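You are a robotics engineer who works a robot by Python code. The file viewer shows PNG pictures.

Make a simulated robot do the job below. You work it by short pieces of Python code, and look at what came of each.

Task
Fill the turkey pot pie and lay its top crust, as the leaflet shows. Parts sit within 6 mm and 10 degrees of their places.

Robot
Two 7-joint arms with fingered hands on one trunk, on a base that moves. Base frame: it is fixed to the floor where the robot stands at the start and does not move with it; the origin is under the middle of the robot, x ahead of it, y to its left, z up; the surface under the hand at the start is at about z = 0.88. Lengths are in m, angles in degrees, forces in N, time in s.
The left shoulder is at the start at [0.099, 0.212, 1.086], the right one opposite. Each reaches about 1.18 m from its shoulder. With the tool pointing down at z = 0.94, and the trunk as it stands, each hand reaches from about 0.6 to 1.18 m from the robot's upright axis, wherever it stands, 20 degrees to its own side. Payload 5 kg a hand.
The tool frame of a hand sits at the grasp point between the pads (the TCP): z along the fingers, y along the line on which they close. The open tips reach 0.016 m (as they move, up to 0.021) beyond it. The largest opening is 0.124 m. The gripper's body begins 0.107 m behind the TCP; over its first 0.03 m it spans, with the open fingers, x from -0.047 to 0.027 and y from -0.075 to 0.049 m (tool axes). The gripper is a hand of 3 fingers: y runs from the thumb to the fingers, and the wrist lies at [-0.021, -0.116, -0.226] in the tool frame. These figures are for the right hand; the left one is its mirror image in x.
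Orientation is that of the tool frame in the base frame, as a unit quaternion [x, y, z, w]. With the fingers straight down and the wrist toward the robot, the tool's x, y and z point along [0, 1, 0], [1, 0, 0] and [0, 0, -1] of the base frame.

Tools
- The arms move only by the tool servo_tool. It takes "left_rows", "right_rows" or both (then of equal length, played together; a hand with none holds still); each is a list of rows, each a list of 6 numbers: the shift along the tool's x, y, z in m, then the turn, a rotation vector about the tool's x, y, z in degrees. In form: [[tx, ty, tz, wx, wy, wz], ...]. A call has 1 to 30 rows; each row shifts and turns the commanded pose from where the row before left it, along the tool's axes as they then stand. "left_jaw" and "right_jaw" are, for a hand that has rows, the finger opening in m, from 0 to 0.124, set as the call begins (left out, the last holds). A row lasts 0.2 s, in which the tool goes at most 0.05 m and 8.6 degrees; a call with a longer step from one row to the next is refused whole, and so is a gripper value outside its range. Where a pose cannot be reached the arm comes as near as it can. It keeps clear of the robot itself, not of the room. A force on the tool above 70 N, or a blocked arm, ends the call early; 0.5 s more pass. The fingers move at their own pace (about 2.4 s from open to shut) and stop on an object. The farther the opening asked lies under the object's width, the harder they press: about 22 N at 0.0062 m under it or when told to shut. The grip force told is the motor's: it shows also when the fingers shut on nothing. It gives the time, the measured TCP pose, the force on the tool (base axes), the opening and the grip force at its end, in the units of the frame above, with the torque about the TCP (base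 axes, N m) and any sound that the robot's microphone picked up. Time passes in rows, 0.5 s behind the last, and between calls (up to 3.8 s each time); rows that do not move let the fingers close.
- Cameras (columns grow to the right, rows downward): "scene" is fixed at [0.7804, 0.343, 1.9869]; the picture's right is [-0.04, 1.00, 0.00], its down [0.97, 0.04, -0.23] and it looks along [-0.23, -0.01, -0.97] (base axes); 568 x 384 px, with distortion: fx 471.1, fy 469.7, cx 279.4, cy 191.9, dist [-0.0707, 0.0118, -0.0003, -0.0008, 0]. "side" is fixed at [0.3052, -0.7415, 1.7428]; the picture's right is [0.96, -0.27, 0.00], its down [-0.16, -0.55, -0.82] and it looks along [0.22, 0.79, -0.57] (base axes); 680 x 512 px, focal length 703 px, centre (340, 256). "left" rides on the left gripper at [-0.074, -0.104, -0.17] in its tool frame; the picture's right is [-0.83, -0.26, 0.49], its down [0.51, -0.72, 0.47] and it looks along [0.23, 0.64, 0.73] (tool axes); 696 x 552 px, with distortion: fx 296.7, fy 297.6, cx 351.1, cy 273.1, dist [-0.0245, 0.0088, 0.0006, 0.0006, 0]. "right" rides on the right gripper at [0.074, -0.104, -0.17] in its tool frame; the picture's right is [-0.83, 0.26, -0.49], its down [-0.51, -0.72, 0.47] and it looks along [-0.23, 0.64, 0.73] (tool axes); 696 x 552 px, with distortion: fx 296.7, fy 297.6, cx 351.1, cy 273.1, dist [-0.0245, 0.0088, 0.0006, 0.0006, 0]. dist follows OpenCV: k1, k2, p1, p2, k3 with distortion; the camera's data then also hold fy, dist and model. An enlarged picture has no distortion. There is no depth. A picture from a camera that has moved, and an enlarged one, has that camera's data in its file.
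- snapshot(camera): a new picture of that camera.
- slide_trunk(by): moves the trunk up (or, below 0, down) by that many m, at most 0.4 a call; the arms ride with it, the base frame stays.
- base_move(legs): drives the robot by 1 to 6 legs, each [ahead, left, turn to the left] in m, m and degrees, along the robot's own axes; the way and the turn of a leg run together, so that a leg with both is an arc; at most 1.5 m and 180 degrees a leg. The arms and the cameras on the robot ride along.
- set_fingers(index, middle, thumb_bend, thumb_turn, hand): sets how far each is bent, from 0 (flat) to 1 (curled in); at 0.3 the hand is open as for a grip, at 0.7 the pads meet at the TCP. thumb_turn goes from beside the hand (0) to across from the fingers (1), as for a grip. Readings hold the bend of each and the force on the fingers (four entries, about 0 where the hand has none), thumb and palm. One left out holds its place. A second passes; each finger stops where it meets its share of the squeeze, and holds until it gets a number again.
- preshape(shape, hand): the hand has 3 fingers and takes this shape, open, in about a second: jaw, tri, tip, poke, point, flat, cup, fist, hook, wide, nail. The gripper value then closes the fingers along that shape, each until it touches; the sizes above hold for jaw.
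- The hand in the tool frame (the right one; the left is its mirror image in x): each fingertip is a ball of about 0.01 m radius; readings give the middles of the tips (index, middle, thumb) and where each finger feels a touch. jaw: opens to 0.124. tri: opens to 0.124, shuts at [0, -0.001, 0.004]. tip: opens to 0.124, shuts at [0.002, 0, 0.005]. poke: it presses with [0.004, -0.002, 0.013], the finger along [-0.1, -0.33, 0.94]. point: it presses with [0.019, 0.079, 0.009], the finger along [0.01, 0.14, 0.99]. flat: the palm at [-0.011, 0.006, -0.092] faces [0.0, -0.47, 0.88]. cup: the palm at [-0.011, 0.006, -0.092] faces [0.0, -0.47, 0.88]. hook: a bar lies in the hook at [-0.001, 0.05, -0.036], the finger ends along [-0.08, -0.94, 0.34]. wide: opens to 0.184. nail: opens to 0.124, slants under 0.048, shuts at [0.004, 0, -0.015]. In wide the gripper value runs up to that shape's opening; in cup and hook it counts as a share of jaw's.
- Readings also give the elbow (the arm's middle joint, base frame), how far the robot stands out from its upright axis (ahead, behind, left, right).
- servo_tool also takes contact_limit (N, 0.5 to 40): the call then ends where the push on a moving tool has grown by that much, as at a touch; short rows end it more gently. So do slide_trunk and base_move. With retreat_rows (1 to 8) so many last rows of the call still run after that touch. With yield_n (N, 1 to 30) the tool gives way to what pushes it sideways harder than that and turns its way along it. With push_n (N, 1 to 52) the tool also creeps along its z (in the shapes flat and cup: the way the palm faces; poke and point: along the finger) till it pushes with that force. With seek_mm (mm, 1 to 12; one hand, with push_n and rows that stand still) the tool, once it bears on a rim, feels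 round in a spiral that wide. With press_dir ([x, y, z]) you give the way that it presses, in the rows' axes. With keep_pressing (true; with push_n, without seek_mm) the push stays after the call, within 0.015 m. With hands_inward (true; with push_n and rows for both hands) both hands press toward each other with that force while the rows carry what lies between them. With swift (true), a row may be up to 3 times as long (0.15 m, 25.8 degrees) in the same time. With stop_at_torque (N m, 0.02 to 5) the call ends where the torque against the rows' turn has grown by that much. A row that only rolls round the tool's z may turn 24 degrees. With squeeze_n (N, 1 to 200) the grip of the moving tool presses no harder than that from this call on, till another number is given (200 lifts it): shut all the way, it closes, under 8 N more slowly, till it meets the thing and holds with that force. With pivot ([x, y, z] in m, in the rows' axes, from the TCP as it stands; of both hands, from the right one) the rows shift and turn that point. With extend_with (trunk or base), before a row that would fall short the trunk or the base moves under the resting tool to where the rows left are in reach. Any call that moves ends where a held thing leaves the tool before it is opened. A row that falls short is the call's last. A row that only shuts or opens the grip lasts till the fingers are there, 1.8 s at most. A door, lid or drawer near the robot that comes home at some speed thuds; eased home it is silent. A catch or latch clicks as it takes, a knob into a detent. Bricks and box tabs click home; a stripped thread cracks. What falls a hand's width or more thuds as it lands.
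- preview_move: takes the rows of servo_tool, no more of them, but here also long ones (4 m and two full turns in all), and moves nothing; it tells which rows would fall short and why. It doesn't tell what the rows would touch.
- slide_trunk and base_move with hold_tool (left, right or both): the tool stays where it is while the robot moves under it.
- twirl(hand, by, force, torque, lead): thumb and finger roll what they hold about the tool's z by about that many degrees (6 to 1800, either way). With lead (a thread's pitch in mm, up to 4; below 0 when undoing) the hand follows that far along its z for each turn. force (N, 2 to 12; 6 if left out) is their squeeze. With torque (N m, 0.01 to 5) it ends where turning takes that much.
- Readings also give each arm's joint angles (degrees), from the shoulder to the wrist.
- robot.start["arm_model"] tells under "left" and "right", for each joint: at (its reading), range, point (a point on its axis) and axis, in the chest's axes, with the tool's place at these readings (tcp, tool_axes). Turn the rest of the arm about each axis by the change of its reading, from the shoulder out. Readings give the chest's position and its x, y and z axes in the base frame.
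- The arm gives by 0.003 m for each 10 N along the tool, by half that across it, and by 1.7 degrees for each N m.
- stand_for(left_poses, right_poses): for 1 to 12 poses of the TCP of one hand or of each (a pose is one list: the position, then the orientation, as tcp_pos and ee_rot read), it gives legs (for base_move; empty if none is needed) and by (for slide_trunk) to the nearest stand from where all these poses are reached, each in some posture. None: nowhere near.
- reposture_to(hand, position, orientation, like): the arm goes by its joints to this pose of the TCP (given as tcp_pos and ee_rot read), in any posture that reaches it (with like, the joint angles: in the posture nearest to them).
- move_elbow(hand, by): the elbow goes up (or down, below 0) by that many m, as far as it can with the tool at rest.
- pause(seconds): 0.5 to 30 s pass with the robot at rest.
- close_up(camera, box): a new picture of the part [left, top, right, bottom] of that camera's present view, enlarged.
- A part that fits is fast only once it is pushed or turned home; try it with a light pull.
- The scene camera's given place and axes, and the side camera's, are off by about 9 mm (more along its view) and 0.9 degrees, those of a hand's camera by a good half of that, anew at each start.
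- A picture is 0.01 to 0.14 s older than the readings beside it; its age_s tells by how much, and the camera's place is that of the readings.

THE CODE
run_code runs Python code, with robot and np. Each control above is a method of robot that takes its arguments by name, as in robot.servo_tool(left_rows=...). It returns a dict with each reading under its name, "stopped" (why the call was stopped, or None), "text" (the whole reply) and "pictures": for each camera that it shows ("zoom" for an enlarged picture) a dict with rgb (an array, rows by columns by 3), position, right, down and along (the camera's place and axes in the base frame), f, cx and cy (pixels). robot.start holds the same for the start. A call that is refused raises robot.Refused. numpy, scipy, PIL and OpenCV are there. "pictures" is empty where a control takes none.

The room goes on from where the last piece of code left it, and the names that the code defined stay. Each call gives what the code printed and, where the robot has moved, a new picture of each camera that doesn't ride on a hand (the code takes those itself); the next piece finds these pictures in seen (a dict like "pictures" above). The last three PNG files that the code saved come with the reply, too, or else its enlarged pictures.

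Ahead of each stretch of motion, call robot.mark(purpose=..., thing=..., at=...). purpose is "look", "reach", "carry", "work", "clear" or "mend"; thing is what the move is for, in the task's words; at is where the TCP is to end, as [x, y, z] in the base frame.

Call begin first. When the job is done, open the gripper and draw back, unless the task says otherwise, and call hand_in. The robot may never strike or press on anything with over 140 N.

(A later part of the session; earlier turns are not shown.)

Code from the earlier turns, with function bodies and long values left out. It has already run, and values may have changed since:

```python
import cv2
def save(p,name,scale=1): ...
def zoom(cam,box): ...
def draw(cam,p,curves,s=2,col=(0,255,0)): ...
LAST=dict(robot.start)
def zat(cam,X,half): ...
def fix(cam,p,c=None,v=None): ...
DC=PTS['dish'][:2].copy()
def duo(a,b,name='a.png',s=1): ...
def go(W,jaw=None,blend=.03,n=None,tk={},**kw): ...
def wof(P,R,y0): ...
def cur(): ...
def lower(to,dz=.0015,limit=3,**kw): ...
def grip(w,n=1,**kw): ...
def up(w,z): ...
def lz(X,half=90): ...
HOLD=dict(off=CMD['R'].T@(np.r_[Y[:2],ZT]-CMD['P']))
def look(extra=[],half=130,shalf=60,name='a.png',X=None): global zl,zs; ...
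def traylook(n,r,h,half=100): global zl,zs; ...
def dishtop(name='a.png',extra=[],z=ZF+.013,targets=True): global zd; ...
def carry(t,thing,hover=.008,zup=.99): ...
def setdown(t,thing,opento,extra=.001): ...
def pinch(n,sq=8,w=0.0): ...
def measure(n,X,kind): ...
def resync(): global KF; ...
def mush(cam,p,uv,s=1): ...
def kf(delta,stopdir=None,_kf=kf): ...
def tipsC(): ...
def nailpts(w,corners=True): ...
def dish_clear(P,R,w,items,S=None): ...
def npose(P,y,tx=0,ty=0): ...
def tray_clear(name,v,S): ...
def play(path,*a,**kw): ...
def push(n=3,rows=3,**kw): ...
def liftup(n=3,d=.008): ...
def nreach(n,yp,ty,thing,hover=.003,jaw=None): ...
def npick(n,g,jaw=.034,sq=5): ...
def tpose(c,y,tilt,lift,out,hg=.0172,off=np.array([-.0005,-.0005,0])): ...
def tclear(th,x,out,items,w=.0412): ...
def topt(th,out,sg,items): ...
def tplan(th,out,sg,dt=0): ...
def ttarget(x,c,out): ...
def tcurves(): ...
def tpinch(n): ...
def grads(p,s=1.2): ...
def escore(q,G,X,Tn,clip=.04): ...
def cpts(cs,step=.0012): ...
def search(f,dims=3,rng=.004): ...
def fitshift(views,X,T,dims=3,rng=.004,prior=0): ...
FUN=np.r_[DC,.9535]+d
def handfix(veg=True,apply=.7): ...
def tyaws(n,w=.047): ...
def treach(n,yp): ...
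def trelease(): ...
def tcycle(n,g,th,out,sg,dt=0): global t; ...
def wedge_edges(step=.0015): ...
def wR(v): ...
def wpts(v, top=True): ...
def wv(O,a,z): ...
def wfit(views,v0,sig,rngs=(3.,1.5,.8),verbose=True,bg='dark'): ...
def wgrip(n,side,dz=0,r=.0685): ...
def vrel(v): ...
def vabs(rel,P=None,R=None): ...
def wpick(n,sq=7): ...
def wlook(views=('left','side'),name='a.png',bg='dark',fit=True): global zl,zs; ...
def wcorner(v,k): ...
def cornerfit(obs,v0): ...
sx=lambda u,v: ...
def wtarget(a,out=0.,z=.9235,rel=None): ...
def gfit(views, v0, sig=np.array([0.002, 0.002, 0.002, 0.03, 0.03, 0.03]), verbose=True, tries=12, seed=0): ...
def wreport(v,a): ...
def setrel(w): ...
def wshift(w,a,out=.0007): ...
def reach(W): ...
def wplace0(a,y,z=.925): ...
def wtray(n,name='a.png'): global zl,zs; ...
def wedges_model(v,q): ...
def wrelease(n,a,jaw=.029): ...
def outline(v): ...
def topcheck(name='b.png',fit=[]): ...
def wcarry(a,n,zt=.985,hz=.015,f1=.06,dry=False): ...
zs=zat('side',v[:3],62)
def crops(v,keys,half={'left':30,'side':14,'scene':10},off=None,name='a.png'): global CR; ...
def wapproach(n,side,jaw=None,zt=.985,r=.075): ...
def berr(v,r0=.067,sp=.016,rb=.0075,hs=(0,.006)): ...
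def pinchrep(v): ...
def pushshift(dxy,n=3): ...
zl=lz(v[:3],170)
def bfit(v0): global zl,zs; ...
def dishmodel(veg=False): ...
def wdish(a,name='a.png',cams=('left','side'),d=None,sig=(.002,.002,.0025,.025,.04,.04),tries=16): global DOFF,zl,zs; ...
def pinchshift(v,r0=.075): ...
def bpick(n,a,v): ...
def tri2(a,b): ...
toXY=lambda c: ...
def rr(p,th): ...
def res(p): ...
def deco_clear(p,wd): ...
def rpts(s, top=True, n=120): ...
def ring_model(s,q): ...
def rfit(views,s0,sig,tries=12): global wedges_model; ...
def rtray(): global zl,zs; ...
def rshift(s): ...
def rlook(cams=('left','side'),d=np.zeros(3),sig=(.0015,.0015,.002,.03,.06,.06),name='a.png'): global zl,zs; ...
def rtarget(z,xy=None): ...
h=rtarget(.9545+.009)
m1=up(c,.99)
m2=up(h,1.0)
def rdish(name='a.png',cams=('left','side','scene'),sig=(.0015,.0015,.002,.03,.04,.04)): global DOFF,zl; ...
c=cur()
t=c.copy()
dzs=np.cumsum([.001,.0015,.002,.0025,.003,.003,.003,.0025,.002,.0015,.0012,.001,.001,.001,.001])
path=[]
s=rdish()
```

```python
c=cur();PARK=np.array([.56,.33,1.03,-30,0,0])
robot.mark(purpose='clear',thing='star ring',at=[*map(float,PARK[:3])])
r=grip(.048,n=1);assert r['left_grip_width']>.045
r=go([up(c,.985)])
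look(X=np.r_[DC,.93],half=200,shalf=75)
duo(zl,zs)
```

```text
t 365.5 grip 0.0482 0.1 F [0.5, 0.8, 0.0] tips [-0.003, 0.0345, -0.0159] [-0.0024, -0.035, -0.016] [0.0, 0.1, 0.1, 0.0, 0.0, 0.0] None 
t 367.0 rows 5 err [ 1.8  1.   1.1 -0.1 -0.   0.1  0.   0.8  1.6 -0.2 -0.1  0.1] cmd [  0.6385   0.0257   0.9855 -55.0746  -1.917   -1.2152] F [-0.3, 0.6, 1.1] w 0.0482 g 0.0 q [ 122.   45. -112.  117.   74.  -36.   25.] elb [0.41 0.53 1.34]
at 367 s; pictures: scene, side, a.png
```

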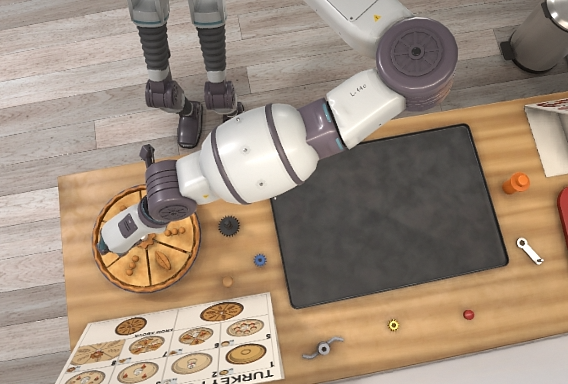

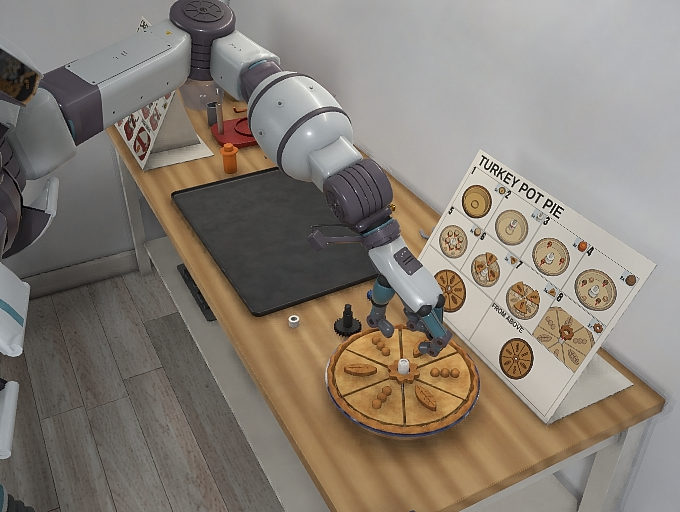

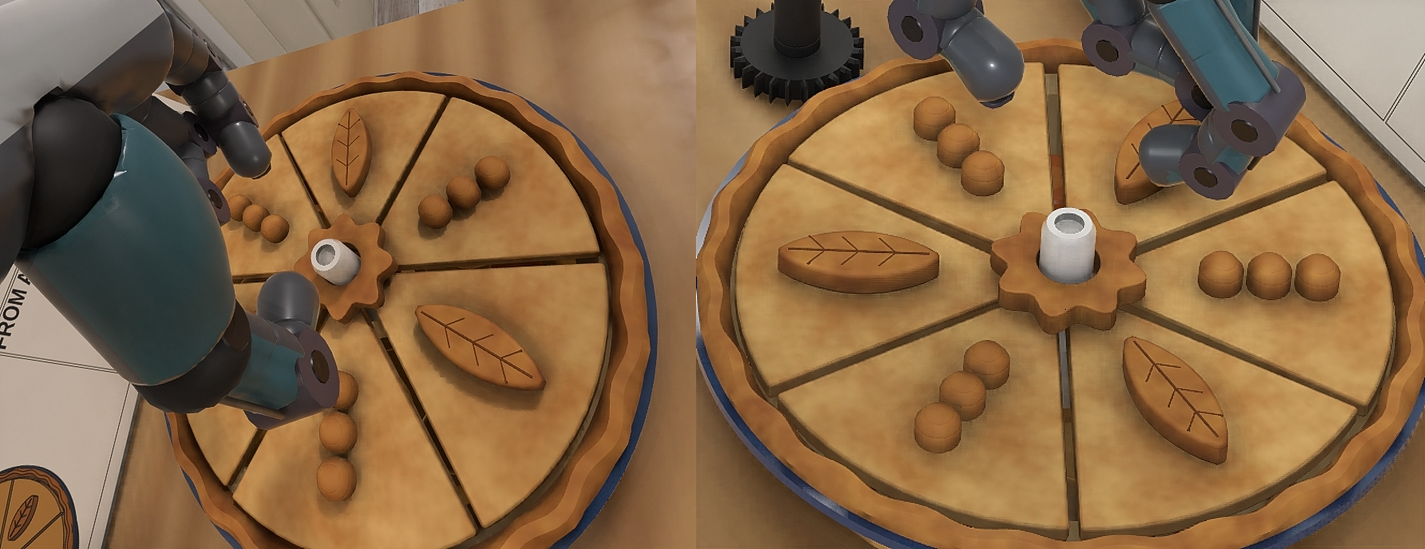

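```python
c=cur();m=c.copy();m[2]=1.03;m[:2]+=[-.015,.05]
r=go([m,PARK],jaw=.11,blend=.04)
topcheck('a.png',fit=['L1','L2','L3','B1','B2','B3'])
s=rfit([('scene',zat('scene',np.r_[DC,.93],47),np.zeros(3)),('side',zat('side',np.r_[DC,.93],57),np.zeros(3))],np.r_[FUN[:2],.9285,np.radians(-33.3),0,0],(.002,.002,.002,.04,.03,.03))
print('ring',np.round((s[:2]-DC)*1000,1),s[2],np.round(np.degrees(s[3:]),1))
lf=zoom('side',[400,140,664,430]);pie=zat('side',np.r_[DC,.92],90)
duo(lf,pie,'b.png',1.4)
now=robot.snapshot(camera='scene')['pictures']['scene'];now2=robot.snapshot(camera='side')['pictures']['side']
st=robot.start['pictures']
save(np.vstack([np.hstack([st['scene']['rgb'],now['rgb']]),cv2.resize(np.hstack([st['side']['rgb'],now2['rgb']]),(1136,428))]),'c.png',1.4)
```

```text
t 369.9 rows 12 err [ 0.6 -1.  -1.5 -0.  -0.2 -0.3  0.2 -1.5 -0.6 -0.1 -0.3 -0.2] cmd [  0.5601   0.3299   1.0297 -30.014   -0.0184   0.0034] F [0.3, -0.3, -0.4] w 0.1133 g 0.1 q [ 127.   85. -112.  130.   76.  -48.   19.] elb [0.13 0.69 1.3 ] 
L1 t+ rad 1.1 tan -0.4 z 0.1 | t- rad 1.2 tan -0.4 z 0.1 | c+ rad 0.9 tan 0.0 z 0.1 | c- rad 1.4 tan 0.0 z 0.1 | dir 0.3 tilt [-0. -0.]
L2 t+ rad 0.8 tan 0.1 z 0.2 | t- rad 0.8 tan 0.1 z 0.2 | c+ rad 0.5 tan 0.6 z 0.4 | c- rad 1.1 tan 0.6 z 0.3 | dir 0.3 tilt [ 0.  -0.1]
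L3 t+ rad 0.4 tan -0.8 z 0.1 | t- rad 0.5 tan -0.8 z 0.1 | c+ rad -0.6 tan 0.8 z -0.1 | c- rad 1.5 tan 0.9 z 0.0 | dir 1.1 tilt [-0.   0.1]
B1 t+ rad 0.4 tan -1.6 z 0.1 | t- rad 0.5 tan -1.6 z 0.1 | c+ rad 0.1 tan -1.0 z 0.2 | c- rad 0.8 tan -1.0 z 0.2 | dir 0.4 tilt [ 0.  -0.1]
B2 t+ rad 1.7 tan -0.1 z 0.1 | t- rad 1.8 tan -0.1 z 0.1 | c+ rad 1.6 tan 0.2 z 0.2 | c- rad 1.9 tan 0.2 z 0.2 | dir 0.2 tilt [-0. -0.]
B3 t+ rad 1.1 tan -0.5 z 0.3 | t- rad 1.2 tan -0.5 z 0.3 | c+ rad 0.4 tan 0.7 z 0.4 | c- rad 1.9 tan 0.7 z 0.3 | dir 0.8 tilt [ 0.1 -0. ]
gfit score 390 d [ 0.3 -1.4  2.1] [0.01 1.16 0.01]
ring [ 0.8 -1.9] 0.9306106568766468 [-33.3   1.2   0. ]
at 370 s; pictures: scene, side, a.png, b.png, c.png
```

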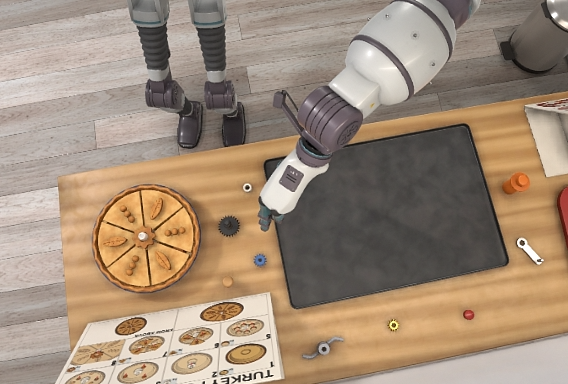

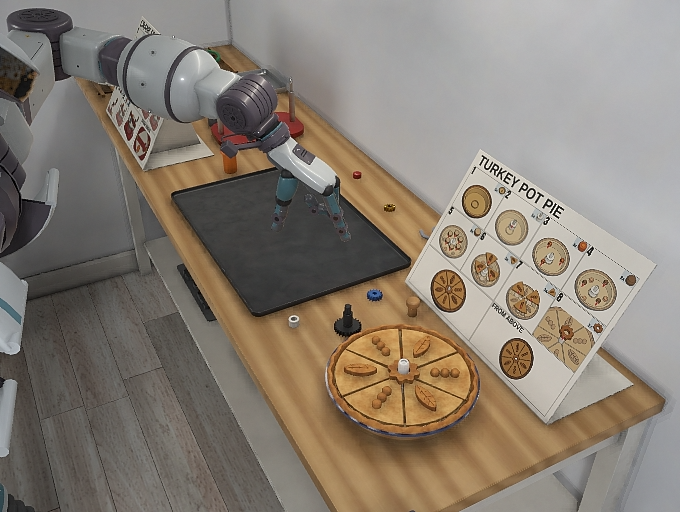

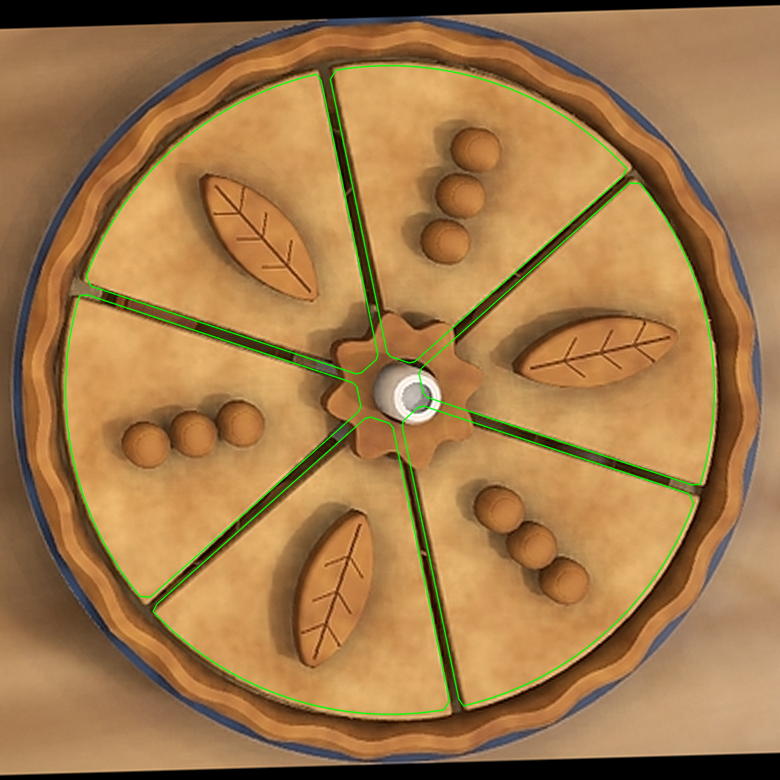

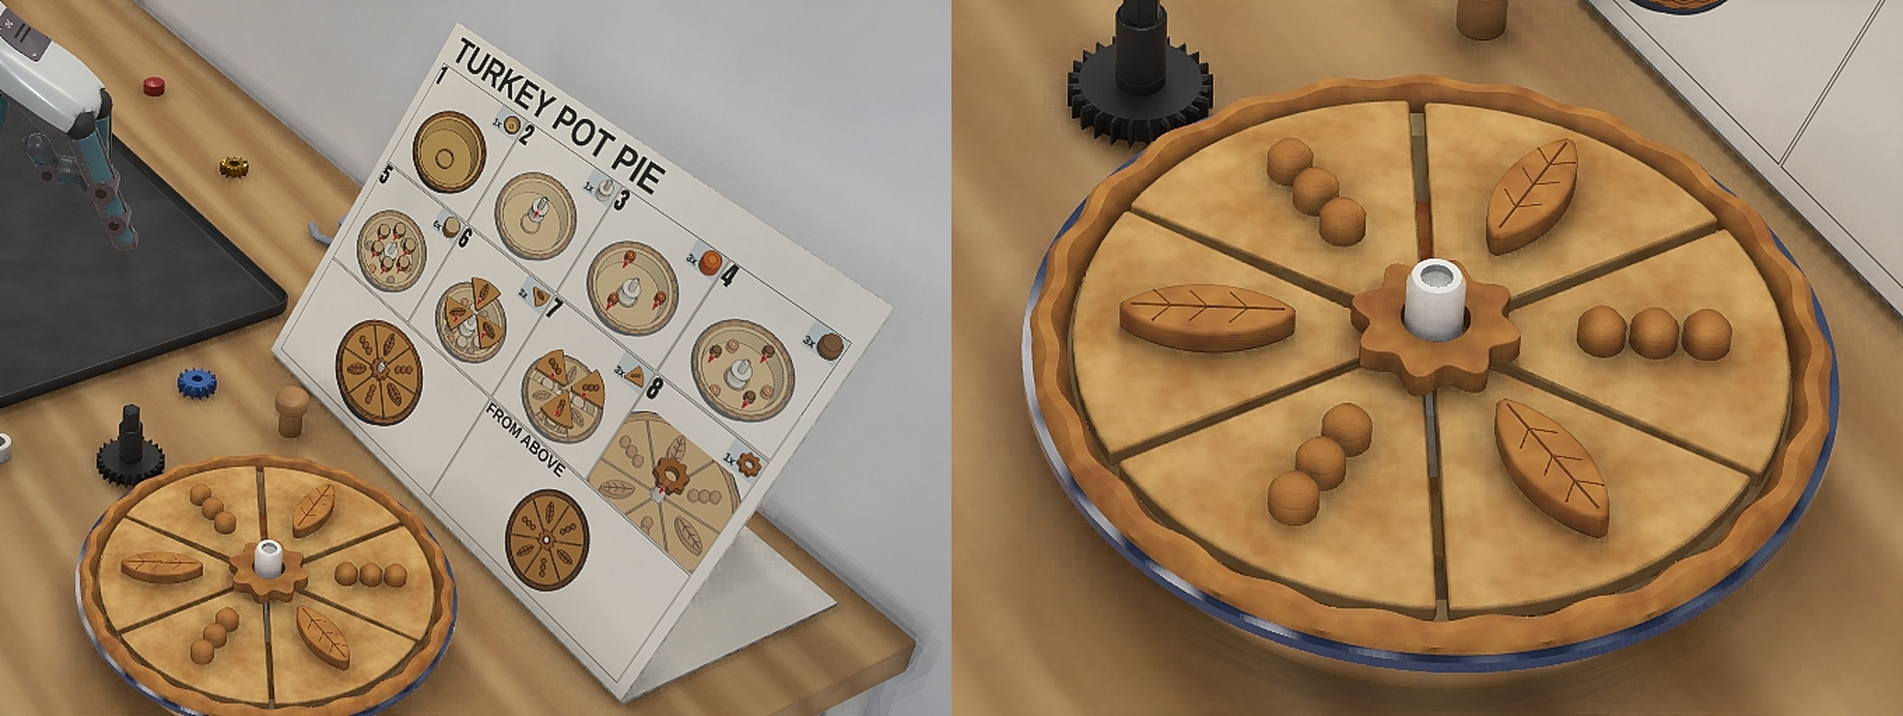

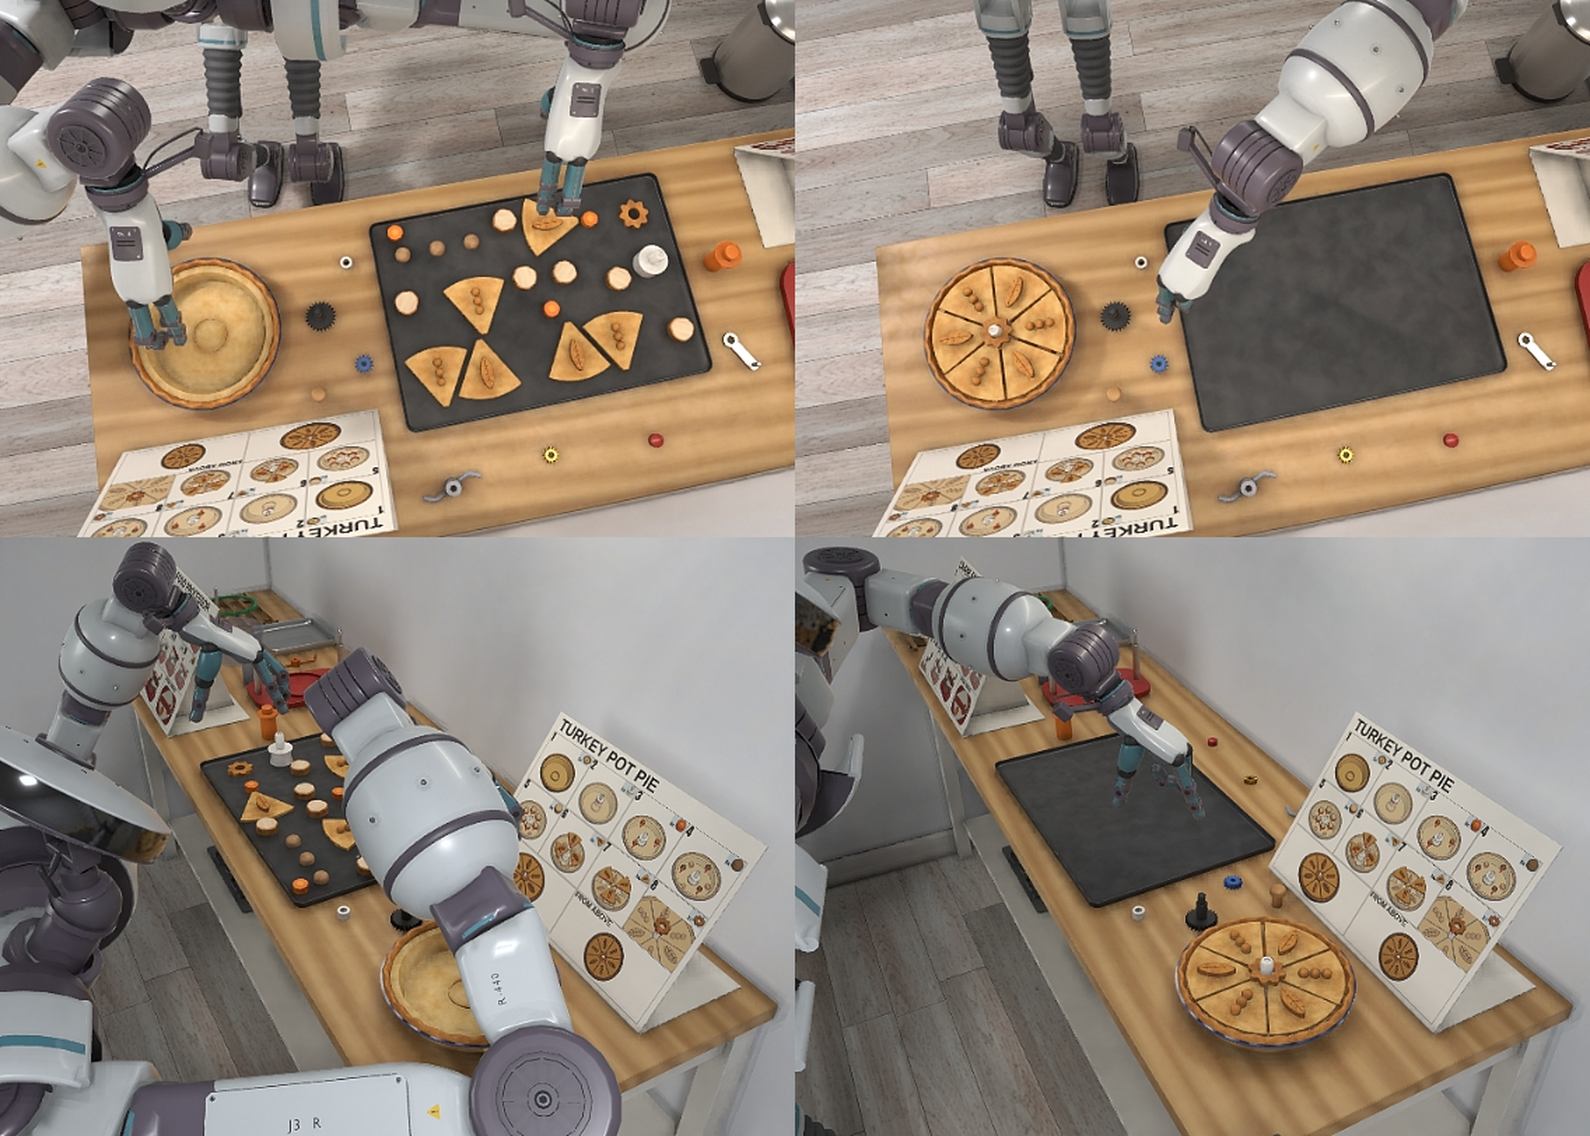

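```python
z=zat('side',np.r_[DC,.935],30);z2=zat('scene',np.r_[DC,.935],22)
s0=np.r_[FUN[:2]+[.0008,-.0007],.9288,np.radians(-33.3),0,0]
s=rfit([('scene',z2,np.zeros(3)),('side',z,np.zeros(3))],s0,(.0015,.0015,.0015,.03,.02,.02));print(np.round((s[:2]-DC)*1000,1),s[2],np.degrees(s[3:]))
duo(draw('side',z,[ring_model(s0,fix('side',z))[0]],1),draw('scene',z2,[rpts(s0)[0]],1),'a.png',1.3)
print(LAST.get('right_tcp_pos'),LAST.get('right_grip_width'))
```

```text
gfit score 379 d [-0.2 -0.5  1.3] [0.03 0.82 0.1 ]
[ 1.1 -1.7] 0.9300893701967748 [-33.26787562   0.82396991   0.09997149]
[0.5585, -0.5205, 1.018] 0.1236
at 370 s; pictures: a.png
```

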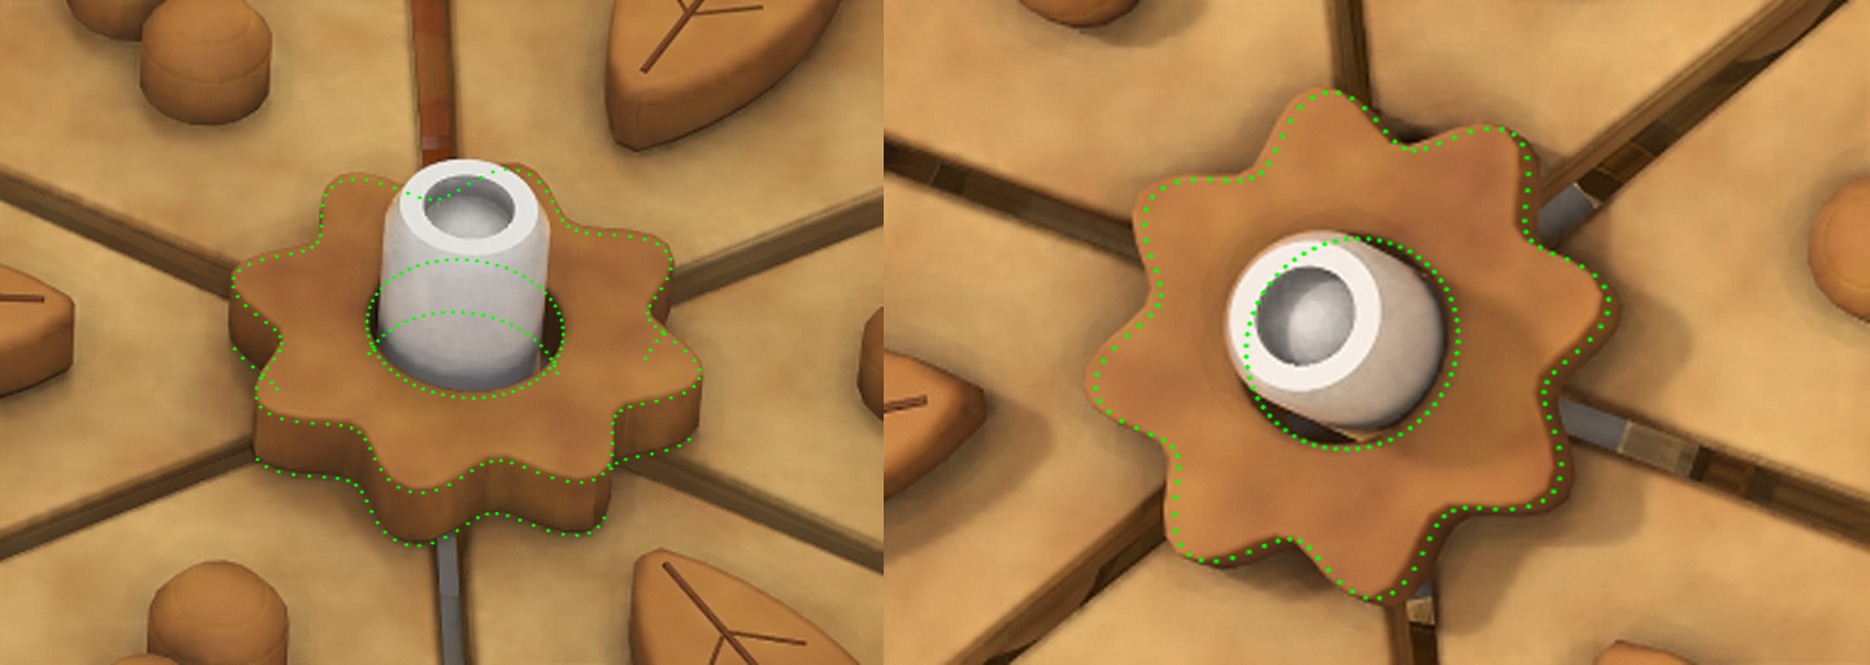

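Request:
hand_in()

```text
Handed in.
```

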